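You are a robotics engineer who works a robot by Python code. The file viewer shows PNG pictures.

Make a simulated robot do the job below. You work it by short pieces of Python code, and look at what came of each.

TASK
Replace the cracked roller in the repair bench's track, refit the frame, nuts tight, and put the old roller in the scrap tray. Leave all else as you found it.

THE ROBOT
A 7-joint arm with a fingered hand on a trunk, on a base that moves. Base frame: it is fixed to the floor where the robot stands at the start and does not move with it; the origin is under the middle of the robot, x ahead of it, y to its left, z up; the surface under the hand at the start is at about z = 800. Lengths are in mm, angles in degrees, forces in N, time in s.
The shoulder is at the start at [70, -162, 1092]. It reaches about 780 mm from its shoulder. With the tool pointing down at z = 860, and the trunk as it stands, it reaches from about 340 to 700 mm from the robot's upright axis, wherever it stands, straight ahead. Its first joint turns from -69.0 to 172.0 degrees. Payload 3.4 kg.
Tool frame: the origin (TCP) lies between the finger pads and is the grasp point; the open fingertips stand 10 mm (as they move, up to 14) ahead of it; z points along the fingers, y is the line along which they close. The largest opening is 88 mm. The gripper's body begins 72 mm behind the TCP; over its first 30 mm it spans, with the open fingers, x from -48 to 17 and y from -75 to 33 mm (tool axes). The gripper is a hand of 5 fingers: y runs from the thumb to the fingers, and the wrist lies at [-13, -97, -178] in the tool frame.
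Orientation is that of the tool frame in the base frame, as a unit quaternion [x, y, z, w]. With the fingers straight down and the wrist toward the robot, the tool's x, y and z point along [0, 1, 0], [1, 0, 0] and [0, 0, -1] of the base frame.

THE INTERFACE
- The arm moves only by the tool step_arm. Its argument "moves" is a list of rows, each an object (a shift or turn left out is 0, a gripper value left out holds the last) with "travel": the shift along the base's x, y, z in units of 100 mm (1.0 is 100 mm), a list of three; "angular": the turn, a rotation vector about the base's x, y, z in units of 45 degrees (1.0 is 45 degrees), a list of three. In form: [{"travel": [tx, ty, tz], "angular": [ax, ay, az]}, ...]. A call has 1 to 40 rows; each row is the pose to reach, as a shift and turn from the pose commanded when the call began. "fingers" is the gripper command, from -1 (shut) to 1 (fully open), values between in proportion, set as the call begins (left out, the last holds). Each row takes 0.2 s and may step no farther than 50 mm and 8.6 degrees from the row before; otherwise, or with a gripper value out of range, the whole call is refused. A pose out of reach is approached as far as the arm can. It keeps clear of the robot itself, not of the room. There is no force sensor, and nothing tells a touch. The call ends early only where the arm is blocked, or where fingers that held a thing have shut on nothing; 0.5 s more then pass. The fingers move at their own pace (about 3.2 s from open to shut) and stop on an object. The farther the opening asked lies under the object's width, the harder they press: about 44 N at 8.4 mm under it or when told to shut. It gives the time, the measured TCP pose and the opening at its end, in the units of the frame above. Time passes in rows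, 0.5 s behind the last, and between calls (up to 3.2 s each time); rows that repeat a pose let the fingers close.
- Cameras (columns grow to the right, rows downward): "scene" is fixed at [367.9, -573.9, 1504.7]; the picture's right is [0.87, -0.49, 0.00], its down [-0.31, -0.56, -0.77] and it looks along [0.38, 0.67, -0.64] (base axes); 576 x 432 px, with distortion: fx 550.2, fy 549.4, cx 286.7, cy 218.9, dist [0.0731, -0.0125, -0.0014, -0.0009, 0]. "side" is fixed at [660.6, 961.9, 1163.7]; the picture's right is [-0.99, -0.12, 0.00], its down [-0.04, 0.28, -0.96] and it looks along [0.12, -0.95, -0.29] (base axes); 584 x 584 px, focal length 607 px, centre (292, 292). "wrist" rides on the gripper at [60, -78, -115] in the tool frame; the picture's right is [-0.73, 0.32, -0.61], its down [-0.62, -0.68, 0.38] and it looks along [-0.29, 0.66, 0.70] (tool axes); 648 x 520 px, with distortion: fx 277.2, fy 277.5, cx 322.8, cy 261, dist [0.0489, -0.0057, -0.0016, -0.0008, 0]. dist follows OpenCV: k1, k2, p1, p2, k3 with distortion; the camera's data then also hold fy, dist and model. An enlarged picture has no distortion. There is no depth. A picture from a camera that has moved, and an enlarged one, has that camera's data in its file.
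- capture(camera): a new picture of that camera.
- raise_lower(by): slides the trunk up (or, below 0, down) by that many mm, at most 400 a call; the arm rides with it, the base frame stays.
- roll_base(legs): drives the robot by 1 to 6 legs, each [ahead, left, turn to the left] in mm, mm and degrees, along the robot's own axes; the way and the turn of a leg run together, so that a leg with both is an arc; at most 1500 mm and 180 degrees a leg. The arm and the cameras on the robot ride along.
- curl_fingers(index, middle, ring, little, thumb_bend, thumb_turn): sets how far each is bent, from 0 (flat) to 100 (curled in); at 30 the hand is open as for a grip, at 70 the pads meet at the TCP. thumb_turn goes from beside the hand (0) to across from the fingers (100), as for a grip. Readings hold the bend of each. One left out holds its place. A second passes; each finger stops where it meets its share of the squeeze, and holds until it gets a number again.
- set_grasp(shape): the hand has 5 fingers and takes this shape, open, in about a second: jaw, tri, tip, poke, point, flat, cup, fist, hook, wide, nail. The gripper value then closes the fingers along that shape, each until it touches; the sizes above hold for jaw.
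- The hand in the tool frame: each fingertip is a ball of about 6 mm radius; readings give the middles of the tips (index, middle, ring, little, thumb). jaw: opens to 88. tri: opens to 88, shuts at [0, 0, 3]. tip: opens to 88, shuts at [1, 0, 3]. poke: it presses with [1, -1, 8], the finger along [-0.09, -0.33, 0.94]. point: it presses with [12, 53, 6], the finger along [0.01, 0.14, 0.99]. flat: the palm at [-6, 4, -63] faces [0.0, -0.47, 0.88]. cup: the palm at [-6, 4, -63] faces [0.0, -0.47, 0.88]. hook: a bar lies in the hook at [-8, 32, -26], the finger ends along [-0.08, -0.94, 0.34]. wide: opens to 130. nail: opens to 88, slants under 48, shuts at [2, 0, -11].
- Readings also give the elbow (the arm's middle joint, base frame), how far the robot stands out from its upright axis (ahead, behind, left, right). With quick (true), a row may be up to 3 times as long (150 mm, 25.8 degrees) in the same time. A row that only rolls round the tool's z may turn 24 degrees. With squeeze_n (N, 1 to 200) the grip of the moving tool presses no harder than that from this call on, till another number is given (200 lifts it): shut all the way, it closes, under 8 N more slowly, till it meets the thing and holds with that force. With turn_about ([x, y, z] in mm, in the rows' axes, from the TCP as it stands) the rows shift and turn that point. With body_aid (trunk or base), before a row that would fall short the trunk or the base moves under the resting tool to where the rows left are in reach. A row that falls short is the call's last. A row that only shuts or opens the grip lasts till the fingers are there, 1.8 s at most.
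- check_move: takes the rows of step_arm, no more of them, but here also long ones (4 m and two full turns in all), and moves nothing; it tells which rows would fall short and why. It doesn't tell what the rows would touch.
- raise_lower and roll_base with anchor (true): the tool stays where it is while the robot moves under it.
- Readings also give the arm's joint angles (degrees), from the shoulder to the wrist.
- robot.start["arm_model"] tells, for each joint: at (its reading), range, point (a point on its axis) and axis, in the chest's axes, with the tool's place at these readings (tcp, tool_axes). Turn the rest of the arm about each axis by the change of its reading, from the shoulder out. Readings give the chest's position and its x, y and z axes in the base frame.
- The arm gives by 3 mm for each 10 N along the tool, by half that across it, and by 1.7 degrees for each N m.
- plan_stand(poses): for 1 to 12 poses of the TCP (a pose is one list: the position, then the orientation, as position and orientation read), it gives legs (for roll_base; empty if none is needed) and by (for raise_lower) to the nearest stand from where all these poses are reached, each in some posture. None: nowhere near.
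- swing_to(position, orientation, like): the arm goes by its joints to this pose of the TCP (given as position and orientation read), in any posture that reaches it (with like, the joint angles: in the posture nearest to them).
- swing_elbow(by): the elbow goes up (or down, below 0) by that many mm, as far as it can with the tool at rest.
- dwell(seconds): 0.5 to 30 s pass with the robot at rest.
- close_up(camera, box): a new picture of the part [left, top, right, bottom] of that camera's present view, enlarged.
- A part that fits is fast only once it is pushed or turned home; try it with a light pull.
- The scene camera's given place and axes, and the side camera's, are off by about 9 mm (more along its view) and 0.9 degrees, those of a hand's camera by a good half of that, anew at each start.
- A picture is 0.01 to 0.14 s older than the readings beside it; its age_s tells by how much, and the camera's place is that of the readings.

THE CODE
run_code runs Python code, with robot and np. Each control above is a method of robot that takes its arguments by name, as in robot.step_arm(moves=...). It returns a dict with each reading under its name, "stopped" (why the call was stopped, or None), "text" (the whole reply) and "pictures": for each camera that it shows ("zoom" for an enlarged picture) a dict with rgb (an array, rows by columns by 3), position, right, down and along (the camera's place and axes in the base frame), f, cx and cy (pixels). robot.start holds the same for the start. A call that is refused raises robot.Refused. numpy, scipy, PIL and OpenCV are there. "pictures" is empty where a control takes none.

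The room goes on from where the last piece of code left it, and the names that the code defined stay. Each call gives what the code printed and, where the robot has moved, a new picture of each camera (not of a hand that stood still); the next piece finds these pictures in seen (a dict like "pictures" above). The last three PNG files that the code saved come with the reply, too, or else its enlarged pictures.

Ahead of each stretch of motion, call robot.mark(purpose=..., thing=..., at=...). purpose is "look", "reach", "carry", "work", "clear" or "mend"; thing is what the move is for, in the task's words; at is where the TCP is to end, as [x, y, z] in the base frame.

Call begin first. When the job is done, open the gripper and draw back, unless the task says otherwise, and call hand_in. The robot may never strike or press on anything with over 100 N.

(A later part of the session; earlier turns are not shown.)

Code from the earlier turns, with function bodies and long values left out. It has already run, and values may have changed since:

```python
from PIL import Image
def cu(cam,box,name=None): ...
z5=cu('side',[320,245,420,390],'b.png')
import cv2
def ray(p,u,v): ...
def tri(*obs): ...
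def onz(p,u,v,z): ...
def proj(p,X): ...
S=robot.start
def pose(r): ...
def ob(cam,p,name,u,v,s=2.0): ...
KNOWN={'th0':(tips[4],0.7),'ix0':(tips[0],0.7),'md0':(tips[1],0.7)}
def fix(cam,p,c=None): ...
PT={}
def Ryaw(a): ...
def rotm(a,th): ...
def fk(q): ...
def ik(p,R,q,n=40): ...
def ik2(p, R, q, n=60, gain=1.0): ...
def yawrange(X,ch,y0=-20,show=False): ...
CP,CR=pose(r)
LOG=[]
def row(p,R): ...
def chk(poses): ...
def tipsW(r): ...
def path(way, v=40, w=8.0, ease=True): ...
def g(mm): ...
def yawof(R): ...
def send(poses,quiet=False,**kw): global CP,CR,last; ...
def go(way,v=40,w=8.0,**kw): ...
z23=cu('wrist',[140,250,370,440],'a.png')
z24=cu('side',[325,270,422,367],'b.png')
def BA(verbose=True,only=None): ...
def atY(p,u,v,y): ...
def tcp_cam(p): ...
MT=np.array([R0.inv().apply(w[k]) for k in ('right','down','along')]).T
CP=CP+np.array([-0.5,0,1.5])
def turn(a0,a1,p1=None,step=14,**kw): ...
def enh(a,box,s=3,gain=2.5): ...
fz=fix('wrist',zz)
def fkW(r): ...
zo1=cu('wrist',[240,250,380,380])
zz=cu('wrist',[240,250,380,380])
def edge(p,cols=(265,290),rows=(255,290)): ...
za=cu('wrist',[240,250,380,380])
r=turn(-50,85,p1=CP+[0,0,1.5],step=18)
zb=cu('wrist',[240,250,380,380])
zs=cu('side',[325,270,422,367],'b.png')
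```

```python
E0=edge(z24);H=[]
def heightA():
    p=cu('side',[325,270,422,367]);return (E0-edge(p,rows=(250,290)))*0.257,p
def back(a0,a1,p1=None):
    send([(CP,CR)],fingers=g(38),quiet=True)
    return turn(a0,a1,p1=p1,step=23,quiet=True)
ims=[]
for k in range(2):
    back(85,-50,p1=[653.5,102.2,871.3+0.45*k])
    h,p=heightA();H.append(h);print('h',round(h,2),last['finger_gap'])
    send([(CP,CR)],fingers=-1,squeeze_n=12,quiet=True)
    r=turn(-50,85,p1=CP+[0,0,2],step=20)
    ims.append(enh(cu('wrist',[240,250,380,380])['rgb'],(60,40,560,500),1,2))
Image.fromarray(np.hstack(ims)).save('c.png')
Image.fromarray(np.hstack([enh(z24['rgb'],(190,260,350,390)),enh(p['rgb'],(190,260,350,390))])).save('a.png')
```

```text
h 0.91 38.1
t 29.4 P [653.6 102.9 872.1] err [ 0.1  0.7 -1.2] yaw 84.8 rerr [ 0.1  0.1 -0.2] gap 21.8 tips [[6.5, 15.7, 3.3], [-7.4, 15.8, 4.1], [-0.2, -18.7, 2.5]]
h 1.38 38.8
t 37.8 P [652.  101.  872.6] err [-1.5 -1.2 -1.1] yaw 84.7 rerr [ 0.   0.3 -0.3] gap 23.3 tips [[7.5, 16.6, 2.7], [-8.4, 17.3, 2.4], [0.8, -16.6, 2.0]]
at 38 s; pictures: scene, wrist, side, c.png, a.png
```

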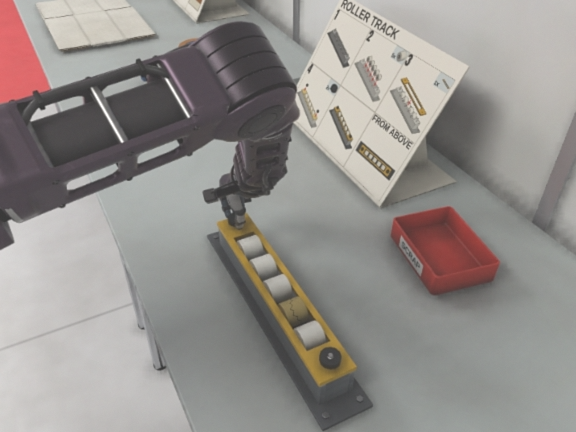

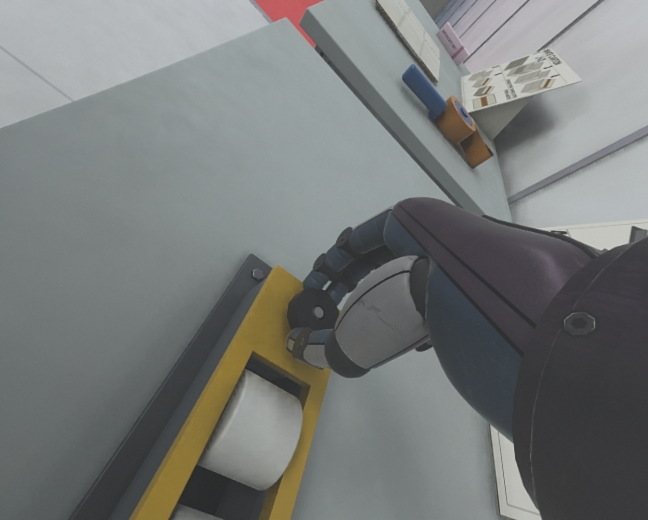

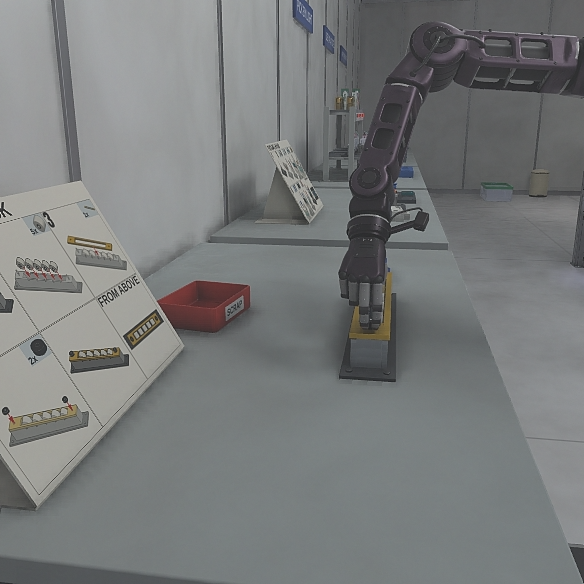

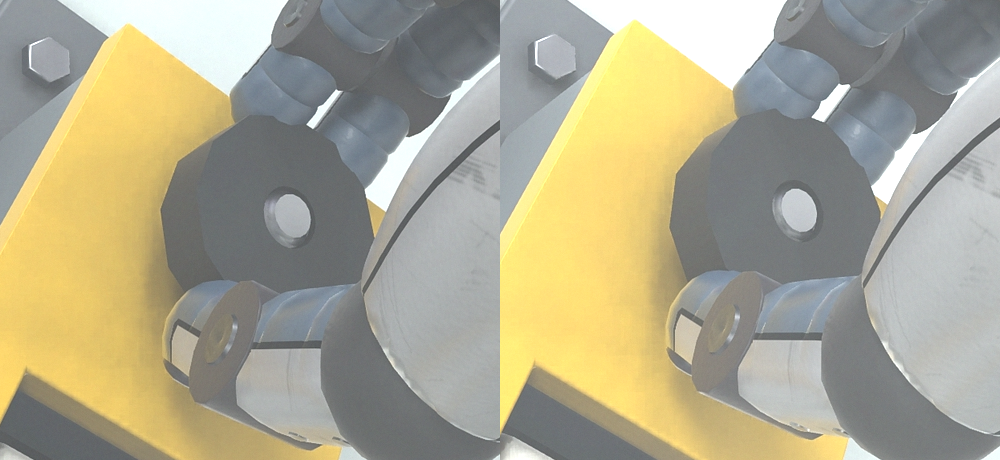

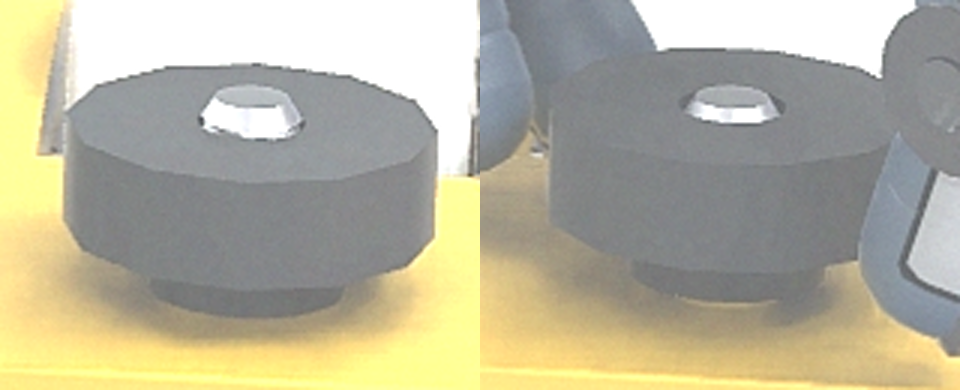

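```python
def shift(a,b,box,m=25):
    l,t,r_,bt=box;ga=cv2.cvtColor(a['rgb'],cv2.COLOR_RGB2GRAY);gb=cv2.cvtColor(b['rgb'],cv2.COLOR_RGB2GRAY)
    res=cv2.matchTemplate(gb[t-m:bt+m,l-m:r_+m],ga[t:bt,l:r_],cv2.TM_CCOEFF_NORMED)
    j,i=np.unravel_index(res.argmax(),res.shape)
    def sp(v,i): return 0 if i in (0,len(v)-1) else 0.5*(v[i-1]-v[i+1])/(v[i-1]-2*v[i]+v[i+1])
    return i+sp(res[j],i)-m,j+sp(res[:,i],j)-m,res.max()
prev=cu('side',[325,270,422,367]);nA=4
def strokesA(n):
    global prev,nA,p
    for k in range(n):
        back(85,-50,p1=[653.5,102.2,870.35+0.467*nA])
        h,p=heightA();H.append(h)
        send([(CP,CR)],fingers=-1,squeeze_n=12,quiet=True)
        r=turn(-50,85,p1=CP+[0,0,2],step=20,quiet=True);nA+=1
        cur=cu('side',[325,270,422,367]);s=shift(prev,cur,(215,50,340,220));prev=cur
        print(nA,'h before',round(h,2),'hand rise',round(-s[1]*0.24,2),round(s[2],2),r['position'],r['finger_gap'])
        if r['stopped'] or -s[1]*0.24>1.0 or H[-1]-H[-2]<0.3: break
    Image.fromarray(enh(cu('wrist',[240,250,380,380])['rgb'],(60,40,560,500),1,2)).save('c.png')
    Image.fromarray(np.hstack([enh(p['rgb'],(190,240,350,390)),enh(cur['rgb'],(190,240,350,390))])).save('a.png')
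strokesA(5)
```

```text
5 h before 1.86 hand rise 0.19 0.98 [652.4, 101.4, 872.7] 22.0
6 h before 2.27 hand rise 0.63 0.99 [653.0, 102.2, 872.5] 22.4
7 h before 2.77 hand rise 1.42 0.99 [653.2, 102.3, 874.8] 20.5
at 61 s; pictures: scene, wrist, side, c.png, a.png
```

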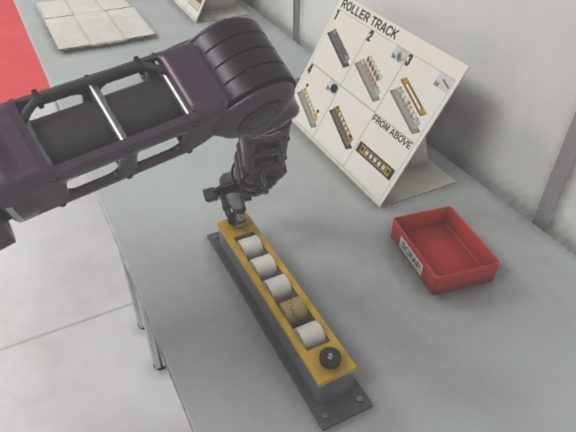

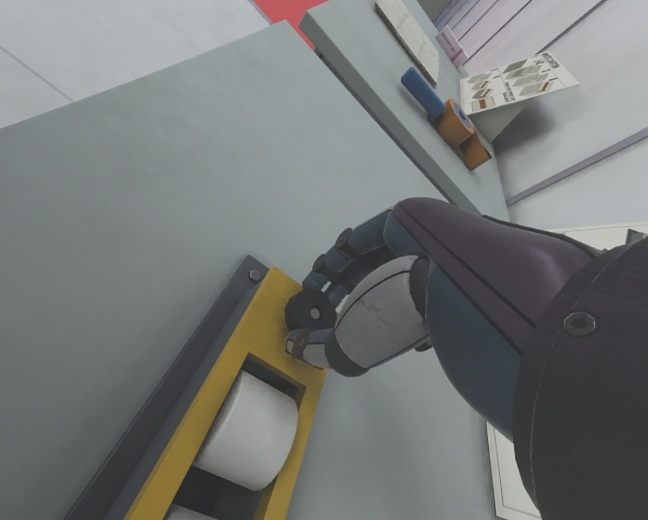

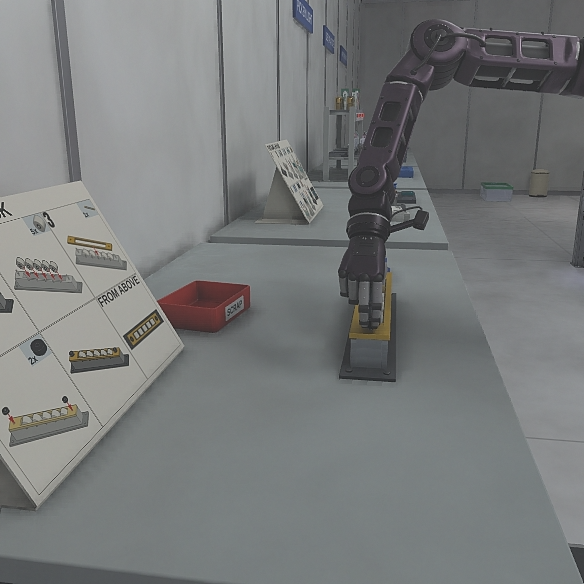

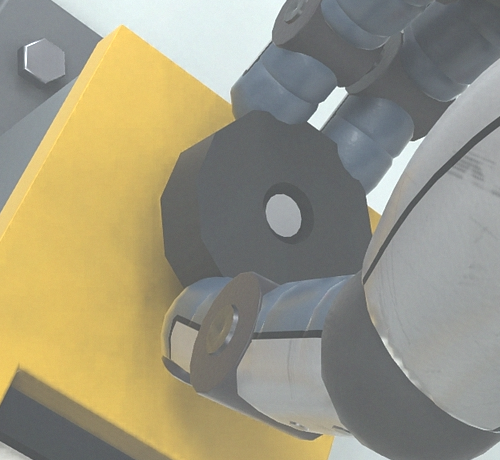

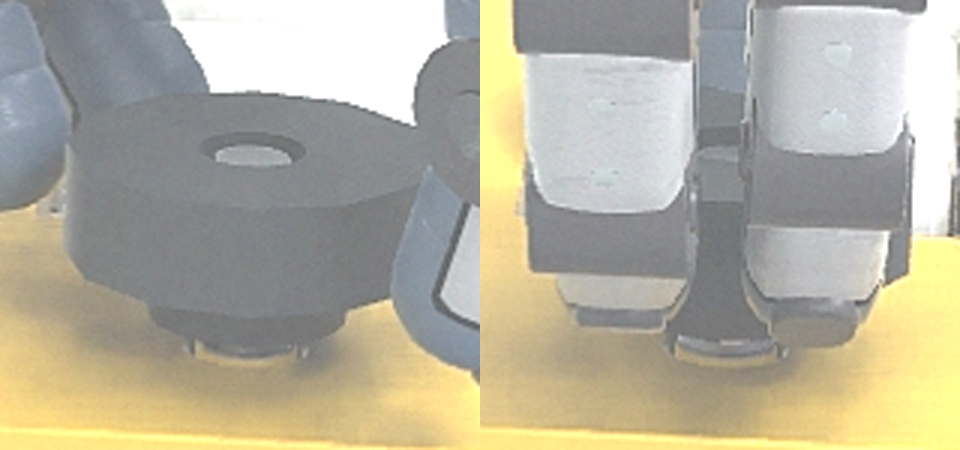

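```python
import datetime;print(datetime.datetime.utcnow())
def collar(p):
    a=p['rgb'][300:366,268:276].astype(float).mean(2).mean(1)
    return a
print(collar(prev).round(0))
def strokesA(n):
    global prev,nA,p
    ims=[]
    for k in range(n):
        back(85,-50,p1=[653.5,102.2,870.35+0.467*nA])
        h,p=heightA();H.append(h)
        send([(CP,CR)],fingers=-1,squeeze_n=12,quiet=True)
        r=turn(-50,85,p1=CP+[0,0,2],step=20,quiet=True);nA+=1
        cur=cu('side',[325,270,422,367]);s=shift(prev,cur,(215,50,340,220));prev=cur
        print(nA,'h before',round(h,2),'hand rise',round(-s[1]*0.24,2),round(s[2],2),r['position'],r['finger_gap'])
        ims.append(enh(cur['rgb'],(240,240,310,390)))
        if r['stopped'] or H[-1]-H[-2]<0.3 or H[-1]-H[-2]>0.65: break
    Image.fromarray(enh(cu('wrist',[240,250,380,380])['rgb'],(60,40,560,500),1,2)).save('c.png')
    Image.fromarray(np.hstack(ims)).save('a.png')
strokesA(3);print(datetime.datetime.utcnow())
```

```text
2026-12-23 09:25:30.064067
[56. 57. 57. 57. 57. 56. 58. 48. 48. 48. 48. 48. 48. 48. 48. 48. 47. 47.
 47. 48. 48. 47. 48. 47. 47. 48. 48. 48. 47. 48. 48. 49. 49. 48. 48. 49.
 49. 48. 49. 49. 49. 48. 48. 49. 48. 48. 48. 49. 49. 48. 48. 48. 47. 54.
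 64. 55. 54. 53. 47. 56. 62. 62. 56. 54. 55. 55.]
8 h before 3.19 hand rise 0.67 0.98 [652.9, 102.5, 875.7] 21.0
9 h before 3.7 hand rise 0.39 0.97 [652.8, 101.7, 876.4] 19.6
10 h before 4.11 hand rise -0.06 0.96 [652.4, 102.7, 876.0] 20.1
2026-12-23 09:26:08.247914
at 84 s; pictures: scene, wrist, side, c.png, a.png
```

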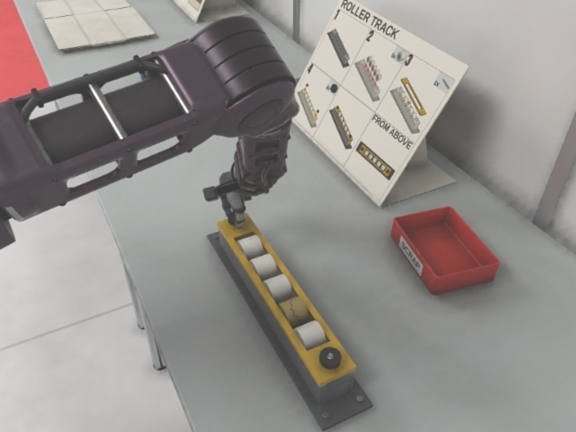

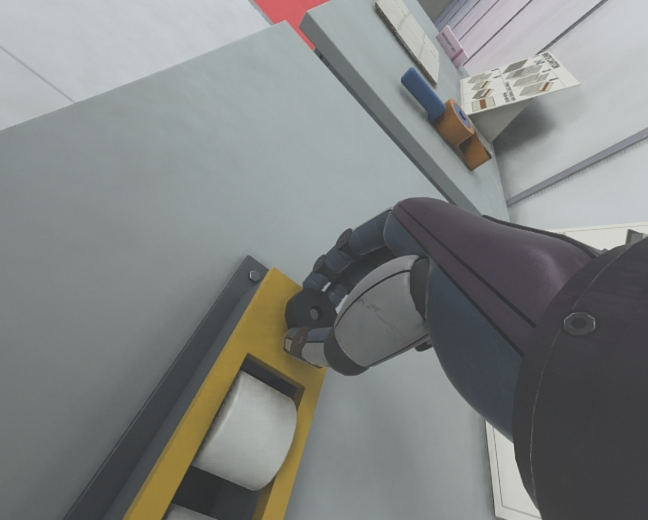

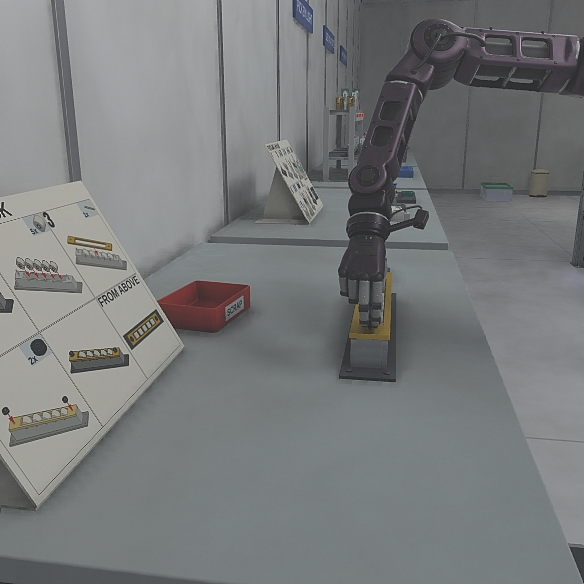

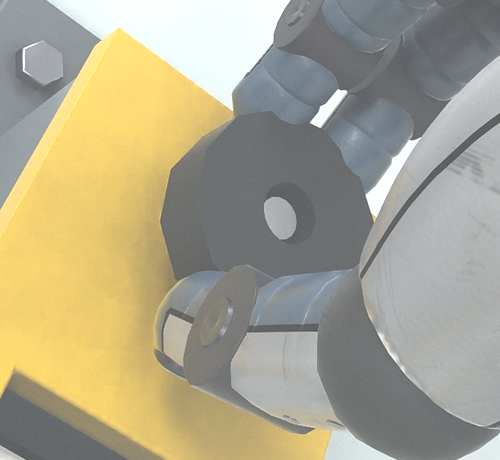

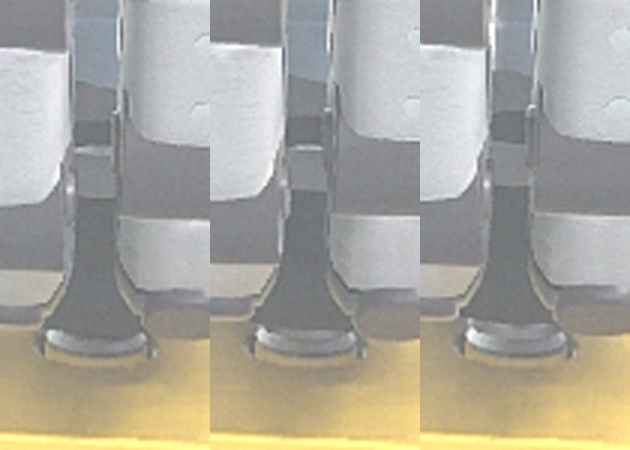

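```python
def edge2(p,cols,r0,m=8):
    return edge(p,cols,(int(r0-m),int(r0+m)))
F10=edge2(prev,(268,275),301);print(F10)
def strokesA(n):
    global prev,nA,p
    ims=[]
    for k in range(n):
        back(85,-50,p1=[653.5,102.2,870.35+0.46*nA])
        p=cu('side',[325,270,422,367]);h=(E0-edge2(p,(268,292),E0-(H[-1]+.46)/.257))*.257;H.append(h)
        send([(CP,CR)],fingers=-1,squeeze_n=12,quiet=True)
        r=turn(-50,85,p1=CP+[0,0,2],step=21,quiet=True);nA+=1
        prev=cur=cu('side',[325,270,422,367])
        he=4.57+(F10-edge2(cur,(268,275),F10-(h+.9-4.57)/.25))*.25
        print(nA,'h before',round(h,2),'after',round(he,2),r['position'],r['finger_gap'])
        ims.append(enh(cur['rgb'],(240,220,310,390),2))
        if r['stopped'] or H[-1]-H[-2]<0.25 or H[-1]-H[-2]>0.7 or he-h>1.1: break
    Image.fromarray(enh(cu('wrist',[240,250,380,380])['rgb'],(60,40,560,500),1,2)).save('c.png')
    Image.fromarray(np.hstack(ims[-8:])).save('a.png')
strokesA(10)
```

```text
300.982905982906
11 h before 4.61 after 6.81 [652.6, 101.6, 876.7] 20.5
at 91 s; pictures: scene, wrist, side, c.png, a.png
```

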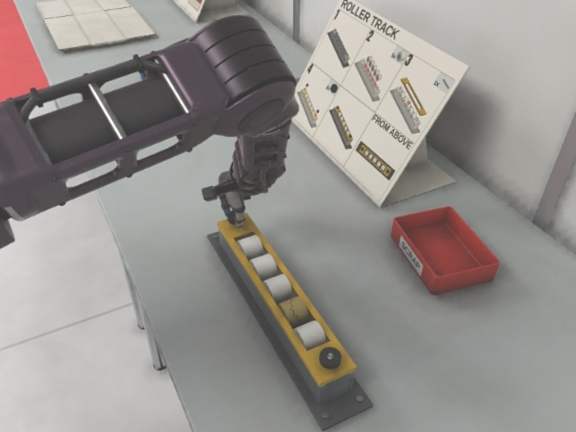

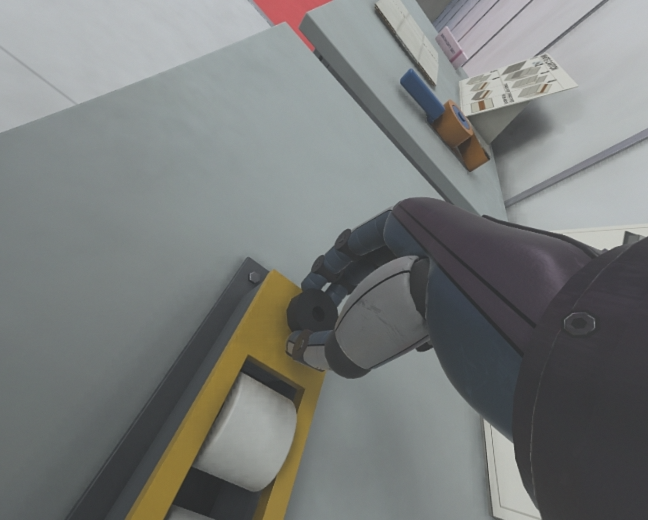

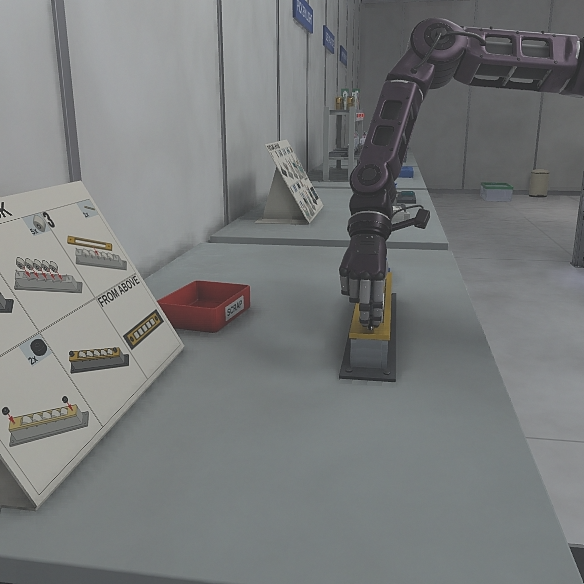

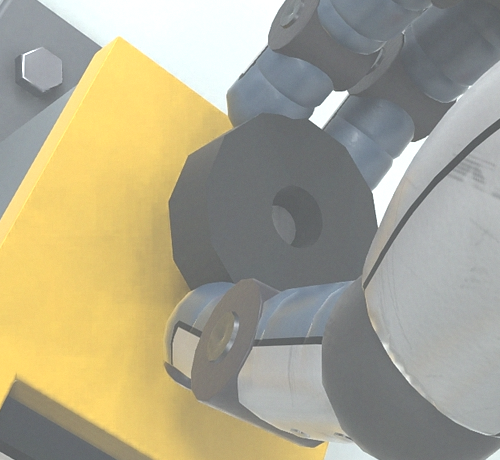

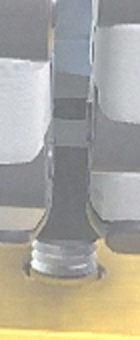

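```python
refA=(cu('wrist',[240,250,380,380]),CP.copy(),CR)
robot.mark(purpose='carry',thing='left nut of the frame',at=[555,110,814])
r=go([(CP+[0,0,22],CR)],v=6)
zz=cu('wrist',[240,250,380,380]);zs=cu('side',[325,270,422,367],'b.png')
Image.fromarray(np.hstack([enh(refA[0]['rgb'],(60,40,560,500),1,2),enh(zz['rgb'],(60,40,560,500),1,2)])).save('c.png')
for X in ([560,120,814],[745,160,814],[550,-230,814],[750,-60,812],[545,-60,812]):
    print(X,chk([(np.array(X)+[0,0,80],Ryaw(0)),(X,Ryaw(0))]).split('\n')[0])
```

```text
t 92.4 P [653.8 101.8 898.8] err [ 0.3 -0.4 -0.2] yaw 85.1 rerr [ 0.1 -0.1  0.1] gap 20.4 tips [[7.1, 15.1, 3.2], [-7.4, 16.3, 4.3], [-0.3, -19.0, 1.8]]
[560, 120, 814] every row is in reach
[745, 160, 814] every row is in reach
[550, -230, 814] every row is in reach
[750, -60, 812] every row is in reach
[545, -60, 812] every row is in reach
at 92 s; pictures: scene, wrist, side, b.png, c.png
```

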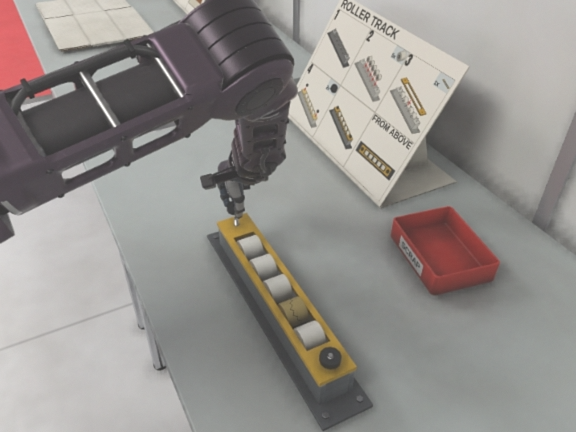

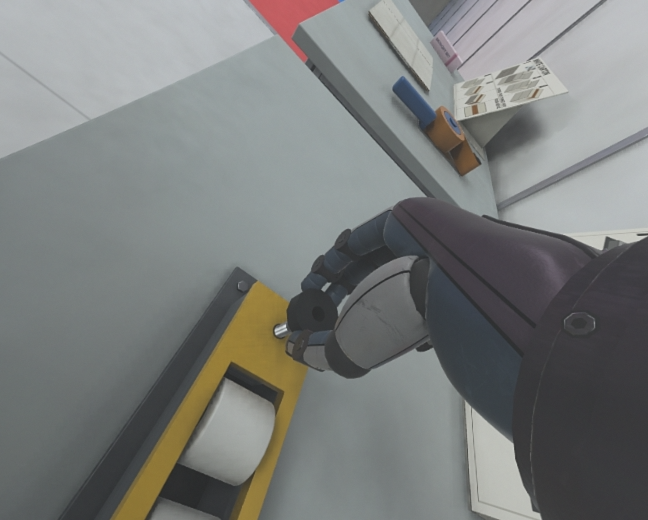

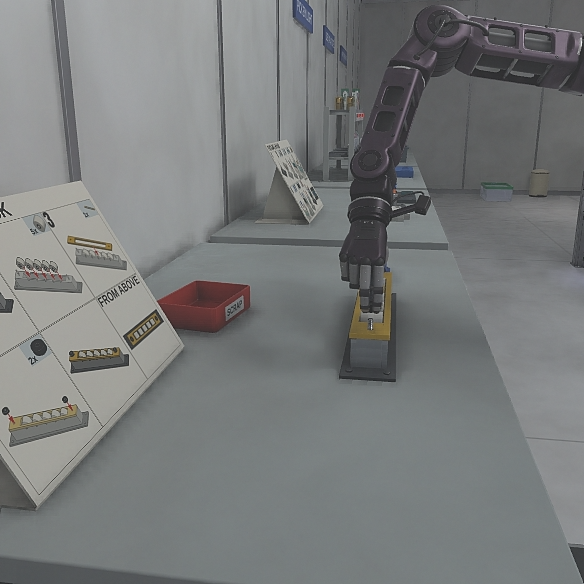

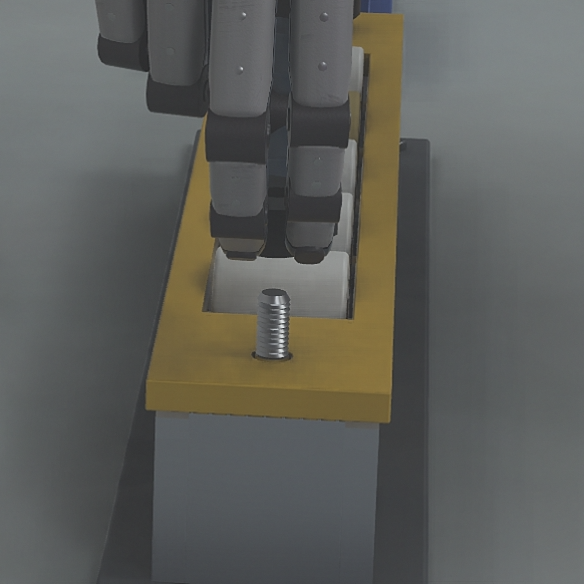

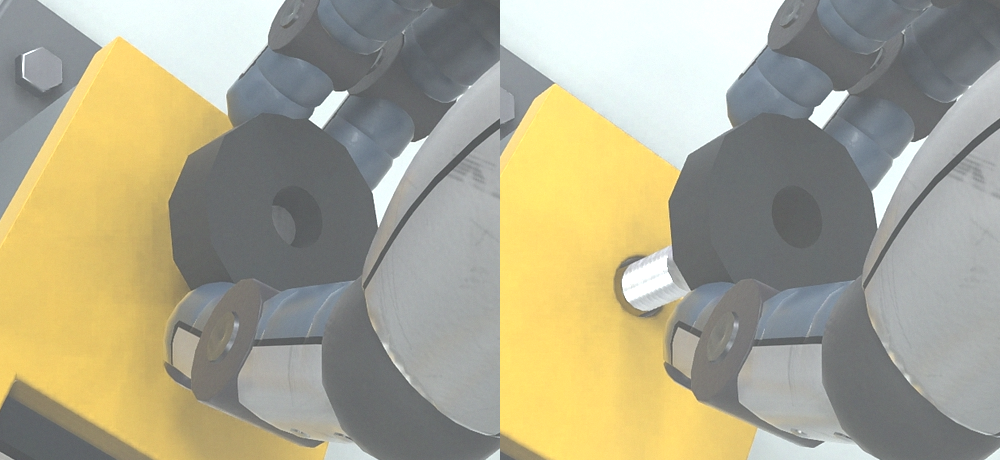

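```python
f5=fix('side',z5);f23=fix('wrist',z23)
a=tri((f5,168,527),(f23,35,170))[0];b=tri((f5,396,541),(f23,93,499))[0];print(a,b,atY(f5,168,538,a[1]),atY(f5,396,553,b[1]))
NA=np.array([560,195,813.3])
r=go([([600,160,895],Ryaw(60)),(NA+[0,0,35],Ryaw(35)),(NA+[0,0,5],Ryaw(30))],v=30)
zz=cu('wrist',[240,250,380,380],'a.png')
u,v=proj(fix('side',S['pictures']['side']),NA);print(u,v)
boxNA=[int(u-48),int(v-55),int(u+49),int(v+42)];zs=cu('side',boxNA,'b.png')
```

```text
[695.7 154.1 803.9] [616.7 157.7 804.3] [695.3 154.1 799.6] [615.7 157.7 799.9]
t 94.8 P [558.9 196.6 820. ] err [-1.1  1.6  1.7] yaw 30.0 rerr [-0.1 -0.2 -0. ] gap 20.9 tips [[7.7, 15.0, 2.4], [-8.2, 17.1, 4.6], [0.2, -17.8, 1.9]]
439.8084481861533 386.97344169200505
at 95 s; pictures: scene, wrist, side, a.png, b.png
```

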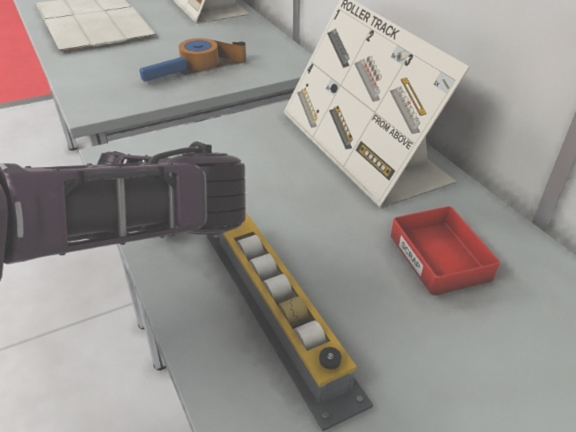

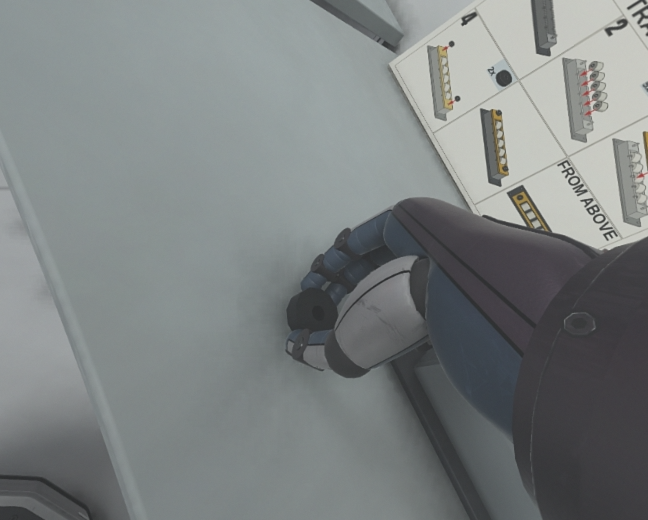

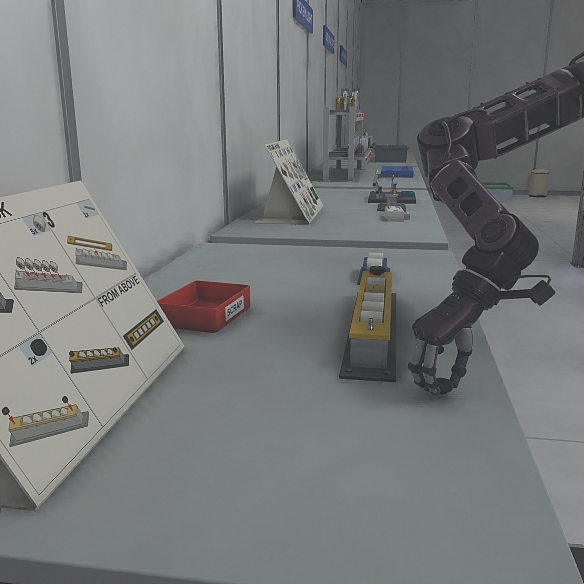

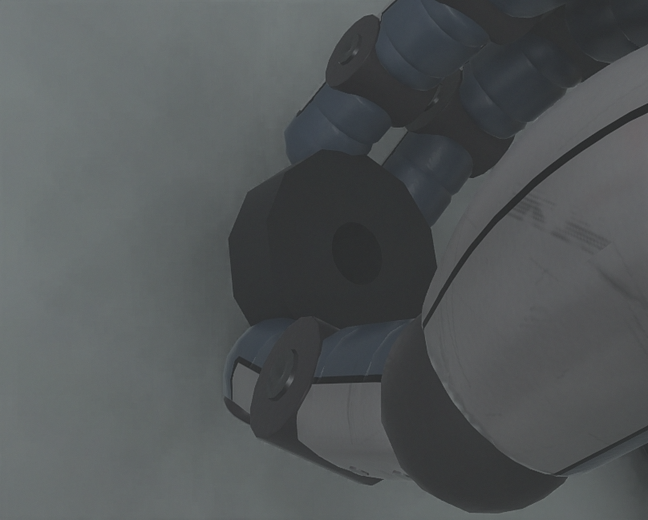

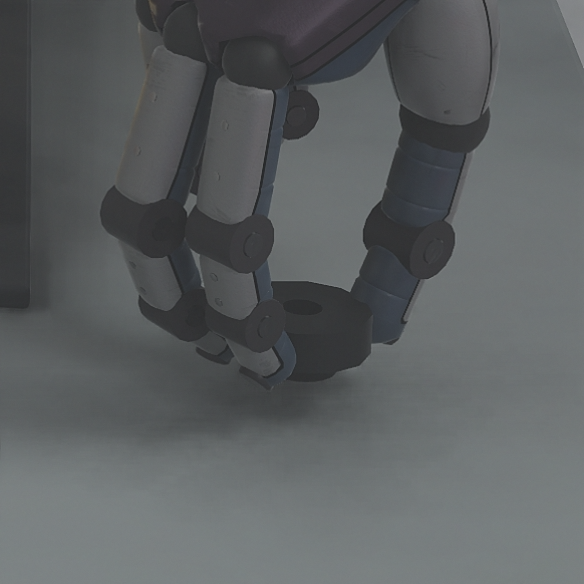

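```python
NA=np.array([560,195,812.0])
r=go([(NA,CR)],v=4)
robot.mark(purpose='clear',thing='left nut of the frame',at=[560,195,900])
r=send([(CP,CR)],fingers=g(44))
zNA=cu('wrist',[240,250,380,380],'a.png');zs=cu('side',boxNA,'b.png')
B=np.array([640.3,-218.5,870.5])
print(chk([(NA+[0,0,100],Ryaw(20)),(B+[0,0,60],Ryaw(-120)),(B,Ryaw(-140))]+[(B,Ryaw(a)) for a in range(-120,61,20)]))
print(chk([(NA+[0,0,100],Ryaw(20)),(B+[0,0,60],Ryaw(-120))]+[(B,Ryaw(a)) for a in range(-140,-261,-15)]))
yawrange(B,np.array([187.7,-1,1219.5]),show=True)
```

```text
t 95.9 P [559.2 195.5 813.6] err [-0.8  0.5  1.6] yaw 30.2 rerr [-0.1 -0.1  0.2] gap 20.9 tips [[7.7, 15.0, 2.4], [-8.2, 17.1, 4.6], [0.2, -17.8, 1.9]]
t 97.3 P [559.  195.5 813.6] err [-1.   0.5  1.6] yaw 30.2 rerr [-0.1 -0.1  0.2] gap 43.7 tips [[6.7, 28.5, 4.0], [-7.7, 28.3, 4.0], [-0.1, -29.2, 3.0]]
would fall short: row 13 (row 13: joint 3, 7 at its end (1 is at the shoulder); short by 1.0 mm and 13.0 degrees; another posture of the arm reaches the last pose; with body_aid the robot looks for a place from which the rows are in reach)
fingertips at the last pose, as now bent (base frame): [[648.0, -190.0, 866.0], [661.0, -198.0, 866.0], [655.0, -234.0, 917.0], [664.0, -239.0, 923.0], [625.0, -243.0, 867.0]]
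would fall short: row 4, 5, 6, 7, 8, 9, 10, 11 (row 4: joint 3, 7 at its end (1 is at the shoulder); short by 1.0 mm and 157.0 degrees; another posture of the arm reaches the last pose; with body_aid the robot looks for a place from which the rows are in reach)
fingertips at the last pose, as now bent (base frame): [[628.0, -192.0, 866.0], [643.0, -189.0, 866.0], [661.0, -220.0, 917.0], [671.0, -218.0, 923.0], [645.0, -247.0, 867.0]]
-30 [  88.   50. -127.  119. -149.   74.  -58.] True [ 472. -384. 1196.]
-40 [  94.   43. -135.  118. -142.   75.  -45.] True [ 497. -358. 1217.]
-50 [  97.   37. -140.  115. -134.   76.  -34.] True [ 515. -332. 1232.]
-60 [  99.   32. -142.  112. -125.   75.  -26.] True [ 528. -311. 1241.]
-70 [ 100.   28. -143.  109. -116.   75.  -20.] True [ 536. -293. 1247.]
-80 [ 100.   26. -144.  105. -108.   75.  -16.] True [ 542. -280. 1249.]
-90 [ 100.   24. -144.  100.  -99.   75.  -12.] True [ 546. -270. 1249.]
-100 [ 100.   22. -144.   96.  -91.   75.  -10.] True [ 549. -262. 1248.]
-110 [ 100.   21. -145.   91.  -84.   76.   -7.] True [ 551. -256. 1246.]
-120 [  99.   20. -145.   86.  -76.   77.   -4.] True [ 552. -252. 1243.]
-130 [  98.   20. -145.   82.  -69.   78.   -2.] True [ 553. -251. 1239.]
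-140 [  97.   20. -145.   77.  -63.   79.    2.] True [ 553. -251. 1235.]
-150 [  96.   20. -145.   73.  -57.   80.    5.] True [ 553. -253. 1230.]
-160 [  95.   21. -145.   70.  -51.   81.    9.] True [ 552. -258. 1225.]
-170 [  95.   22. -145.   67.  -46.   81.   13.] True [ 550. -263. 1221.]
-180 [  94.   24. -144.   65.  -42.   81.   19.] True [ 547. -272. 1217.]
-190 [  92.   27. -140.   64.  -40.   81.   25.] True [ 541. -285. 1211.]
-200 [  91.   30. -137.   64.  -39.   80.   32.] True [ 534. -299. 1206.]
-210 [  90.   34. -134.   65.  -38.   78.   40.] True [ 526. -315. 1201.]
-220 [  89.   38. -129.   67.  -39.   75.   48.] True [ 515. -332. 1196.]
-230 [  87.   42. -124.   69.  -40.   71.   57.] True [ 502. -350. 1191.]
-240 [  86.   46. -121.   73.  -41.   67.   65.] True [ 488. -366. 1188.]
-250 [  84.   50. -117.   77.  -44.   61.   75.] True [ 473. -381. 1183.]
-260 [  83.   53. -114.   81.  -46.   55.   84.] True [ 459. -394. 1182.]
-270 [  80.   57. -110.   86.  -51.   49.   95.] True [ 442. -406. 1176.]
-280 [  79.   60. -110.   90.  -55.   42.  106.] True [ 430. -415. 1178.]
-290 [  79.   62. -110.   95.  -62.   35.  120.] True [ 418. -423. 1178.]
-300 [  82.   64. -115.  100.  -71.   27.  137.] True [ 414. -427. 1187.]
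-10 [  74.   61. -109.  120. -156.   63.  -86.] True [ 422. -418. 1163.]
0 [  66.   64.  -98.  119. -154.   56. -101.] True [ 401. -427. 1150.]
10 [  66.   66.  -98.  117. -150.   47. -113.] True [ 393. -432. 1155.]
20 [  69.   67. -102.  115. -143.   38. -127.] True [ 391. -435. 1163.]
30 [  76.   67. -110.  112. -133.   30. -142.] True [ 396. -435. 1176.]
40 [  89.   64. -125.  108. -118.   20. -160.] True [ 411. -430. 1200.]
50 [ 103.   56. -147.  106. -105.    7. -172.] False [ 442. -410. 1238.]
at 97 s; pictures: scene, wrist, side, a.png, b.png
```

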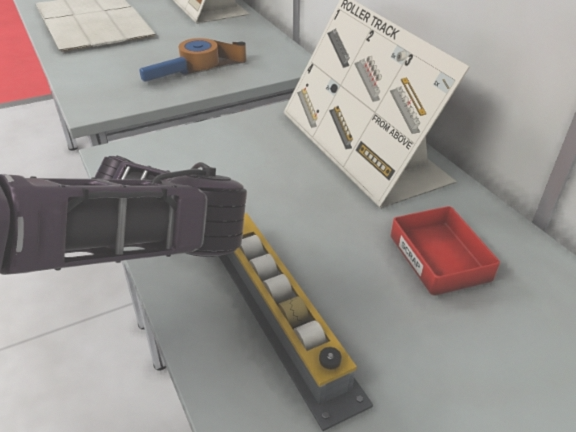

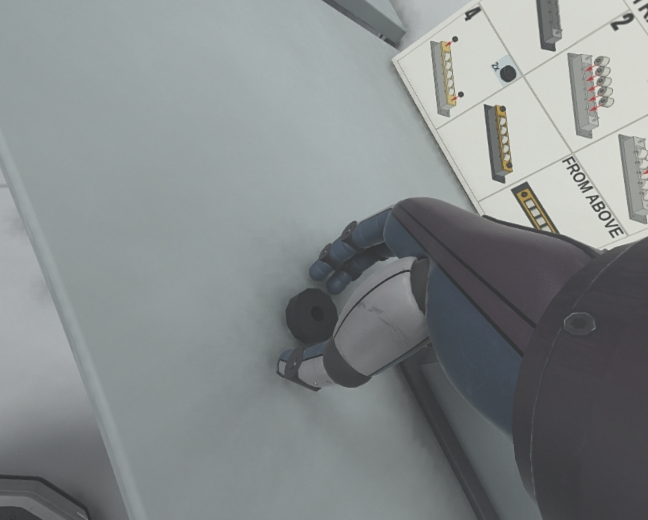

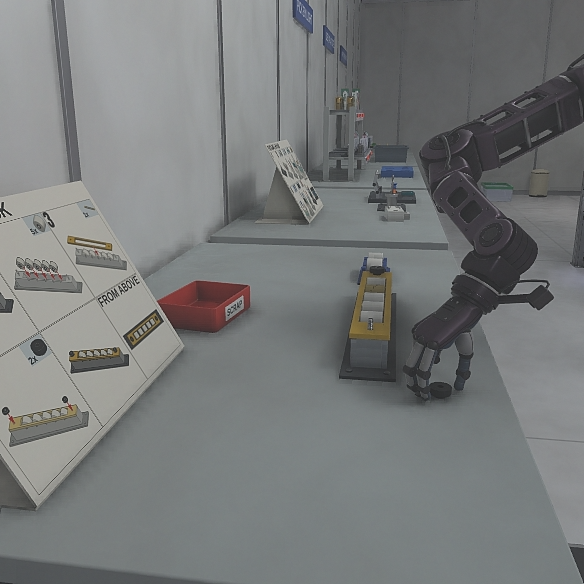

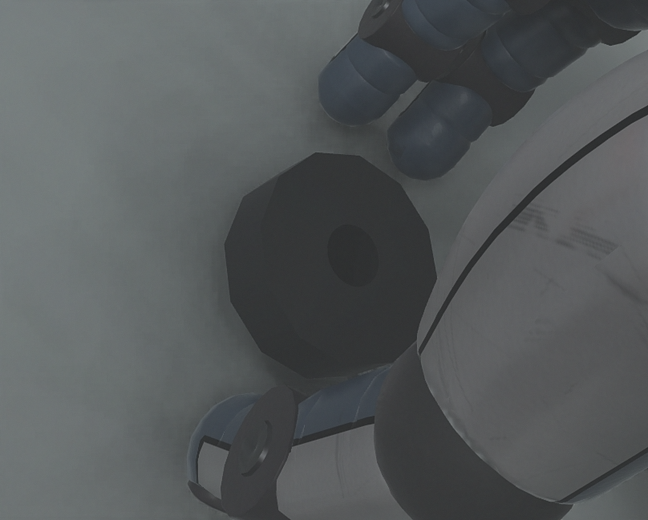

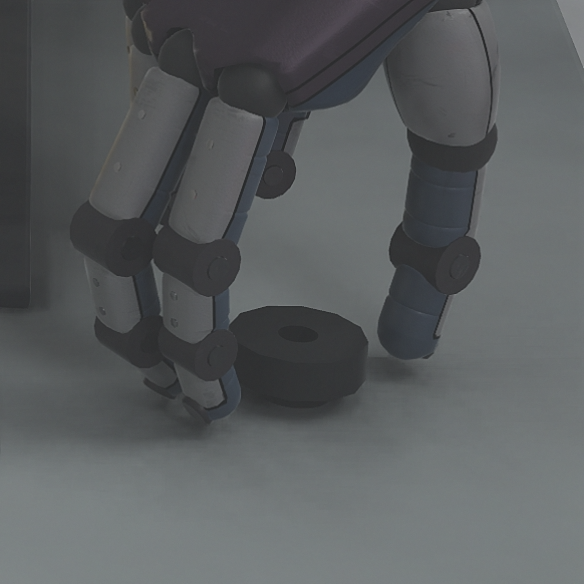

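```python
def rows(poses):
    out=[];pv=np.zeros(3)
    for p,R in poses:
        rv=(R*CR.inv()).as_rotvec();n=np.linalg.norm(rv)
        if n>1e-6:
            alt=rv-2*np.pi*rv/n
            if np.linalg.norm(alt-pv)<np.linalg.norm(rv-pv): rv=alt
        pv=rv
        out.append({'travel':list(map(float,(np.array(p)-CP)/100)),'angular':list(map(float,np.degrees(rv)/45))})
    return out
def chk(poses): return robot.check_move(moves=rows(poses))['text'].split('\n')[0]
def send(poses,quiet=False,**kw):
    global CP,CR,last
    r=robot.step_arm(moves=rows(poses),**kw)
    last=r;P,R=pose(r)
    if r['stopped']:
        print('STOPPED',r['text']);CP,CR=P,R
    else: CP,CR=np.array(poses[-1][0],float),poses[-1][1]
    LOG.append((CP.copy(),CR,{k:x for k,x in r.items() if k!='pictures'}))
    if not quiet: print('t',r['t'],'P',P,'err',(P-CP).round(1),'yaw',round(yawof(R),1),'rerr',np.degrees((R*CR.inv()).as_rotvec()).round(1),'gap',r['finger_gap'],'tips',[r['fingertips'][i] for i in (0,1,4)])
    if r['stopped']: raise RuntimeError('stopped')
    return r
e=np.array([np.array(r_['position'])-c for c,R,r_ in LOG[4:] if r_['finger_gap']>33]);print(e.mean(0),e.std(0),len(e))
way=[(NA+[0,0,30],CR),(NA+[0,-15,105],Ryaw(15)),(B+[0,20,60],Ryaw(-110)),(B+[0,0,28],Ryaw(-130))]
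print(chk(way+[(B,Ryaw(-150)),(B,Ryaw(-60)),(B,Ryaw(35)),(B+[0,0,5],Ryaw(-60)),(B+[0,0,5],Ryaw(-150))]))
if chk(way).startswith('every'):
    robot.mark(purpose='reach',thing='right nut of the frame',at=list(B))
    r=go(way,w=8.4,fingers=g(46))
    z26=cu('wrist',[180,240,420,440],'a.png');z27=cu('side',[328,215,425,312],'b.png');z28=cu('scene',[282,310,378,406],'c.png')
```

```text
[-0.42857143  0.48571429  0.18685714] [0.67269384 0.7869687  0.81214914] 21
every row is in reach
t 102.2 P [ 641.1 -218.1  898.2] err [ 0.8  0.4 -0.3] yaw -130.1 rerr [ 0.1  0.1 -0.1] gap 45.2 tips [[6.7, 28.5, 4.0], [-7.7, 28.3, 4.0], [0.2, -30.4, 3.4]]
at 102 s; pictures: scene, wrist, side, a.png, b.png, c.png
```

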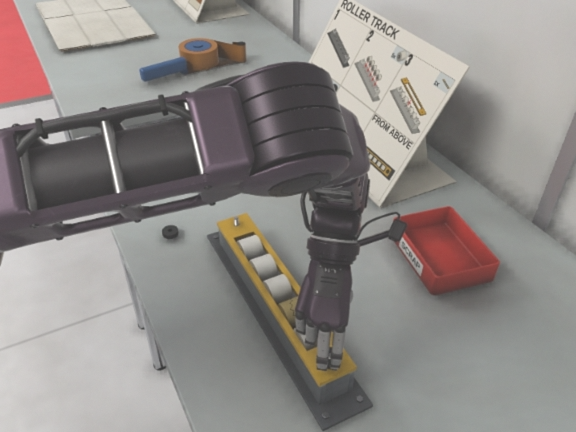

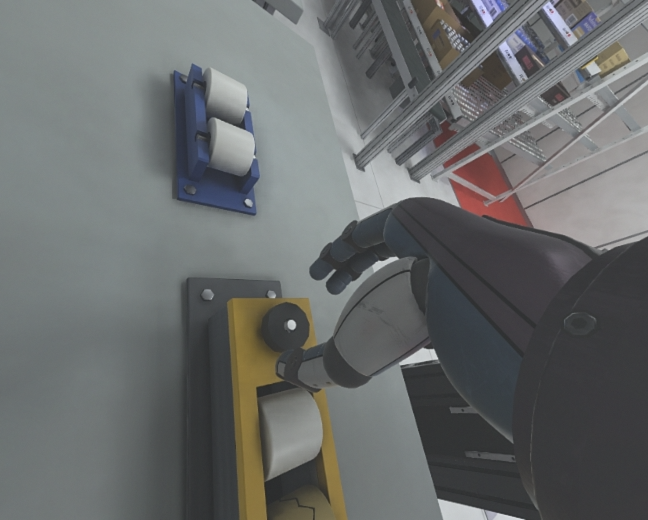

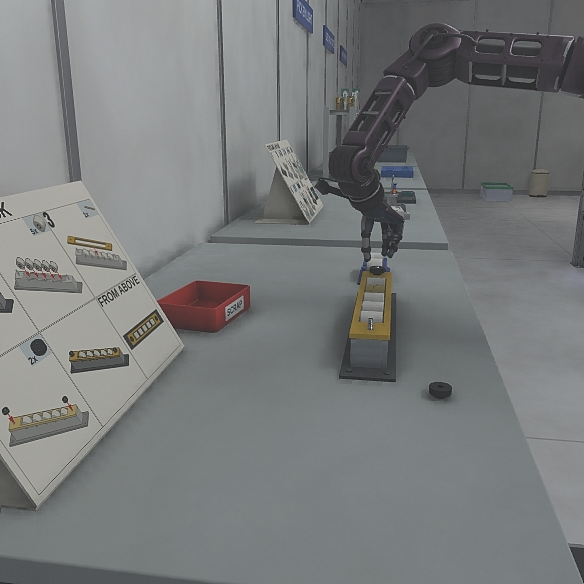

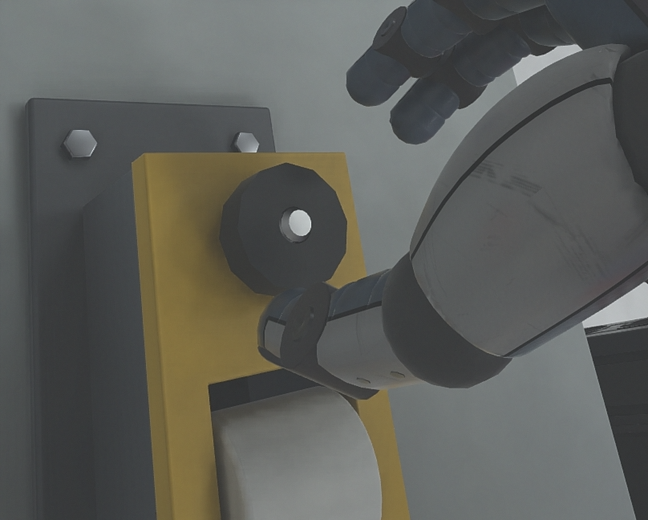

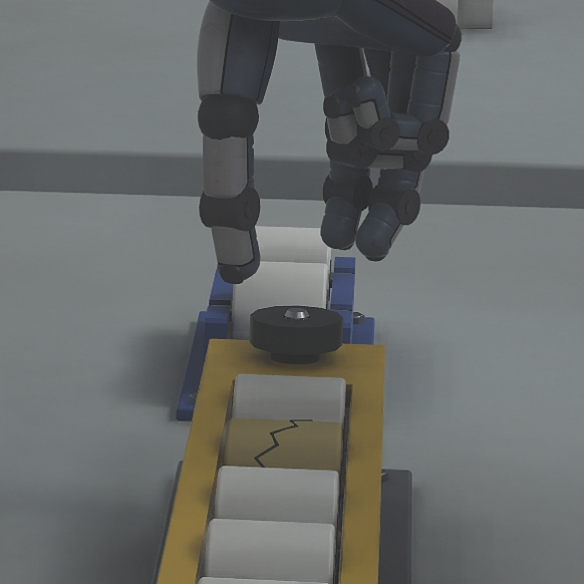

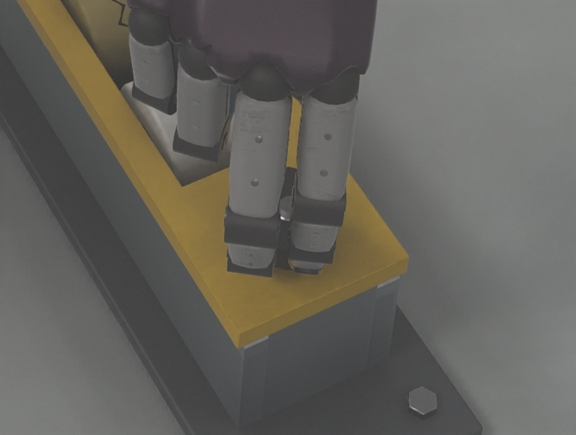

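```python
z29=cu('wrist',[160,55,275,220],'a.png')
z30=cu('wrist',[225,380,365,520],'b.png')
for n,u,v in [('sB',299,222),('bB+',81,143),('bB-',247,142),('cB+',144,153),('cB-',345,152),('wB+',208,383)]: ob('wrist',z26,n,u,v)
t3=tipsW(last);KNOWN.update({'th3':(t3[4],.9),'ix3':(t3[0],.9),'md3':(t3[1],.9)})
for n,u,v in [('ix3',339,231),('md3',374,238),('th3',241,261)]: ob('side',z27,n,u,v,4)
for n,u,v in [('sA',353,252),('bA-',127,100),('cA-',205,60)]: ob('wrist',zo1,n,u,v,3)
BA(only=['sA','sB','cB+','cB-','bB+'])
def wcmd(p,P=None,R=None):
    P=CP if P is None else P;R=CR if R is None else R
    q=dict(p);q['position']=P+R.apply([60,-78,-115]);q['right'],q['down'],q['along']=(R.as_matrix()@MT).T
    return fix('wrist',q)
print(onz(wcmd(z26),299,222,873.8),onz(fix('wrist',z26),299,222,873.8),tcp_cam(z26)[0])
print('A check',onz(wcmd(z23,LOG[0][0]+[-.5,0,1.5],LOG[0][1]),393,208,873.8),onz(wcmd(zo1,np.array([653.3,102.2,872]),Ryaw(90)),353,252,873.8))
```

```text
scene [ 1.41 10.1   7.02 -0.84  0.26 -0.09] [2.27 2.77 2.22 0.17 0.14 0.13]
side [-0.34 -1.2   9.41  0.31 -0.1   0.11] [1.99 1.23 2.55 0.07 0.11 0.12]
wrist [ 4.13  0.76 -5.82  0.68 -0.12  0.01] [0.6  0.64 0.78 0.14 0.13 0.11]
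bB+ [ 666.2 -259.2  808.5] [0.7 0.8 0.7]
cB+ [ 668.9 -240.8  857.7] [0.6 0.8 0.6]
cB- [ 610.8 -238.7  857.8] [0.6 0.8 0.6]
sA [653.6 102.6 874. ] [0.4 0.5 0.6]
sB [ 640.7 -217.9  874. ] [0.6 0.7 0.6]
[ 639.4 -218.4  873.8] [ 640.6 -217.9  873.8] [ 640.74523882 -218.20397192  897.47472736]
A check [654.3 103.  873.8] [654.4 103.3 873.8]
at 102 s; pictures: a.png, b.png
```

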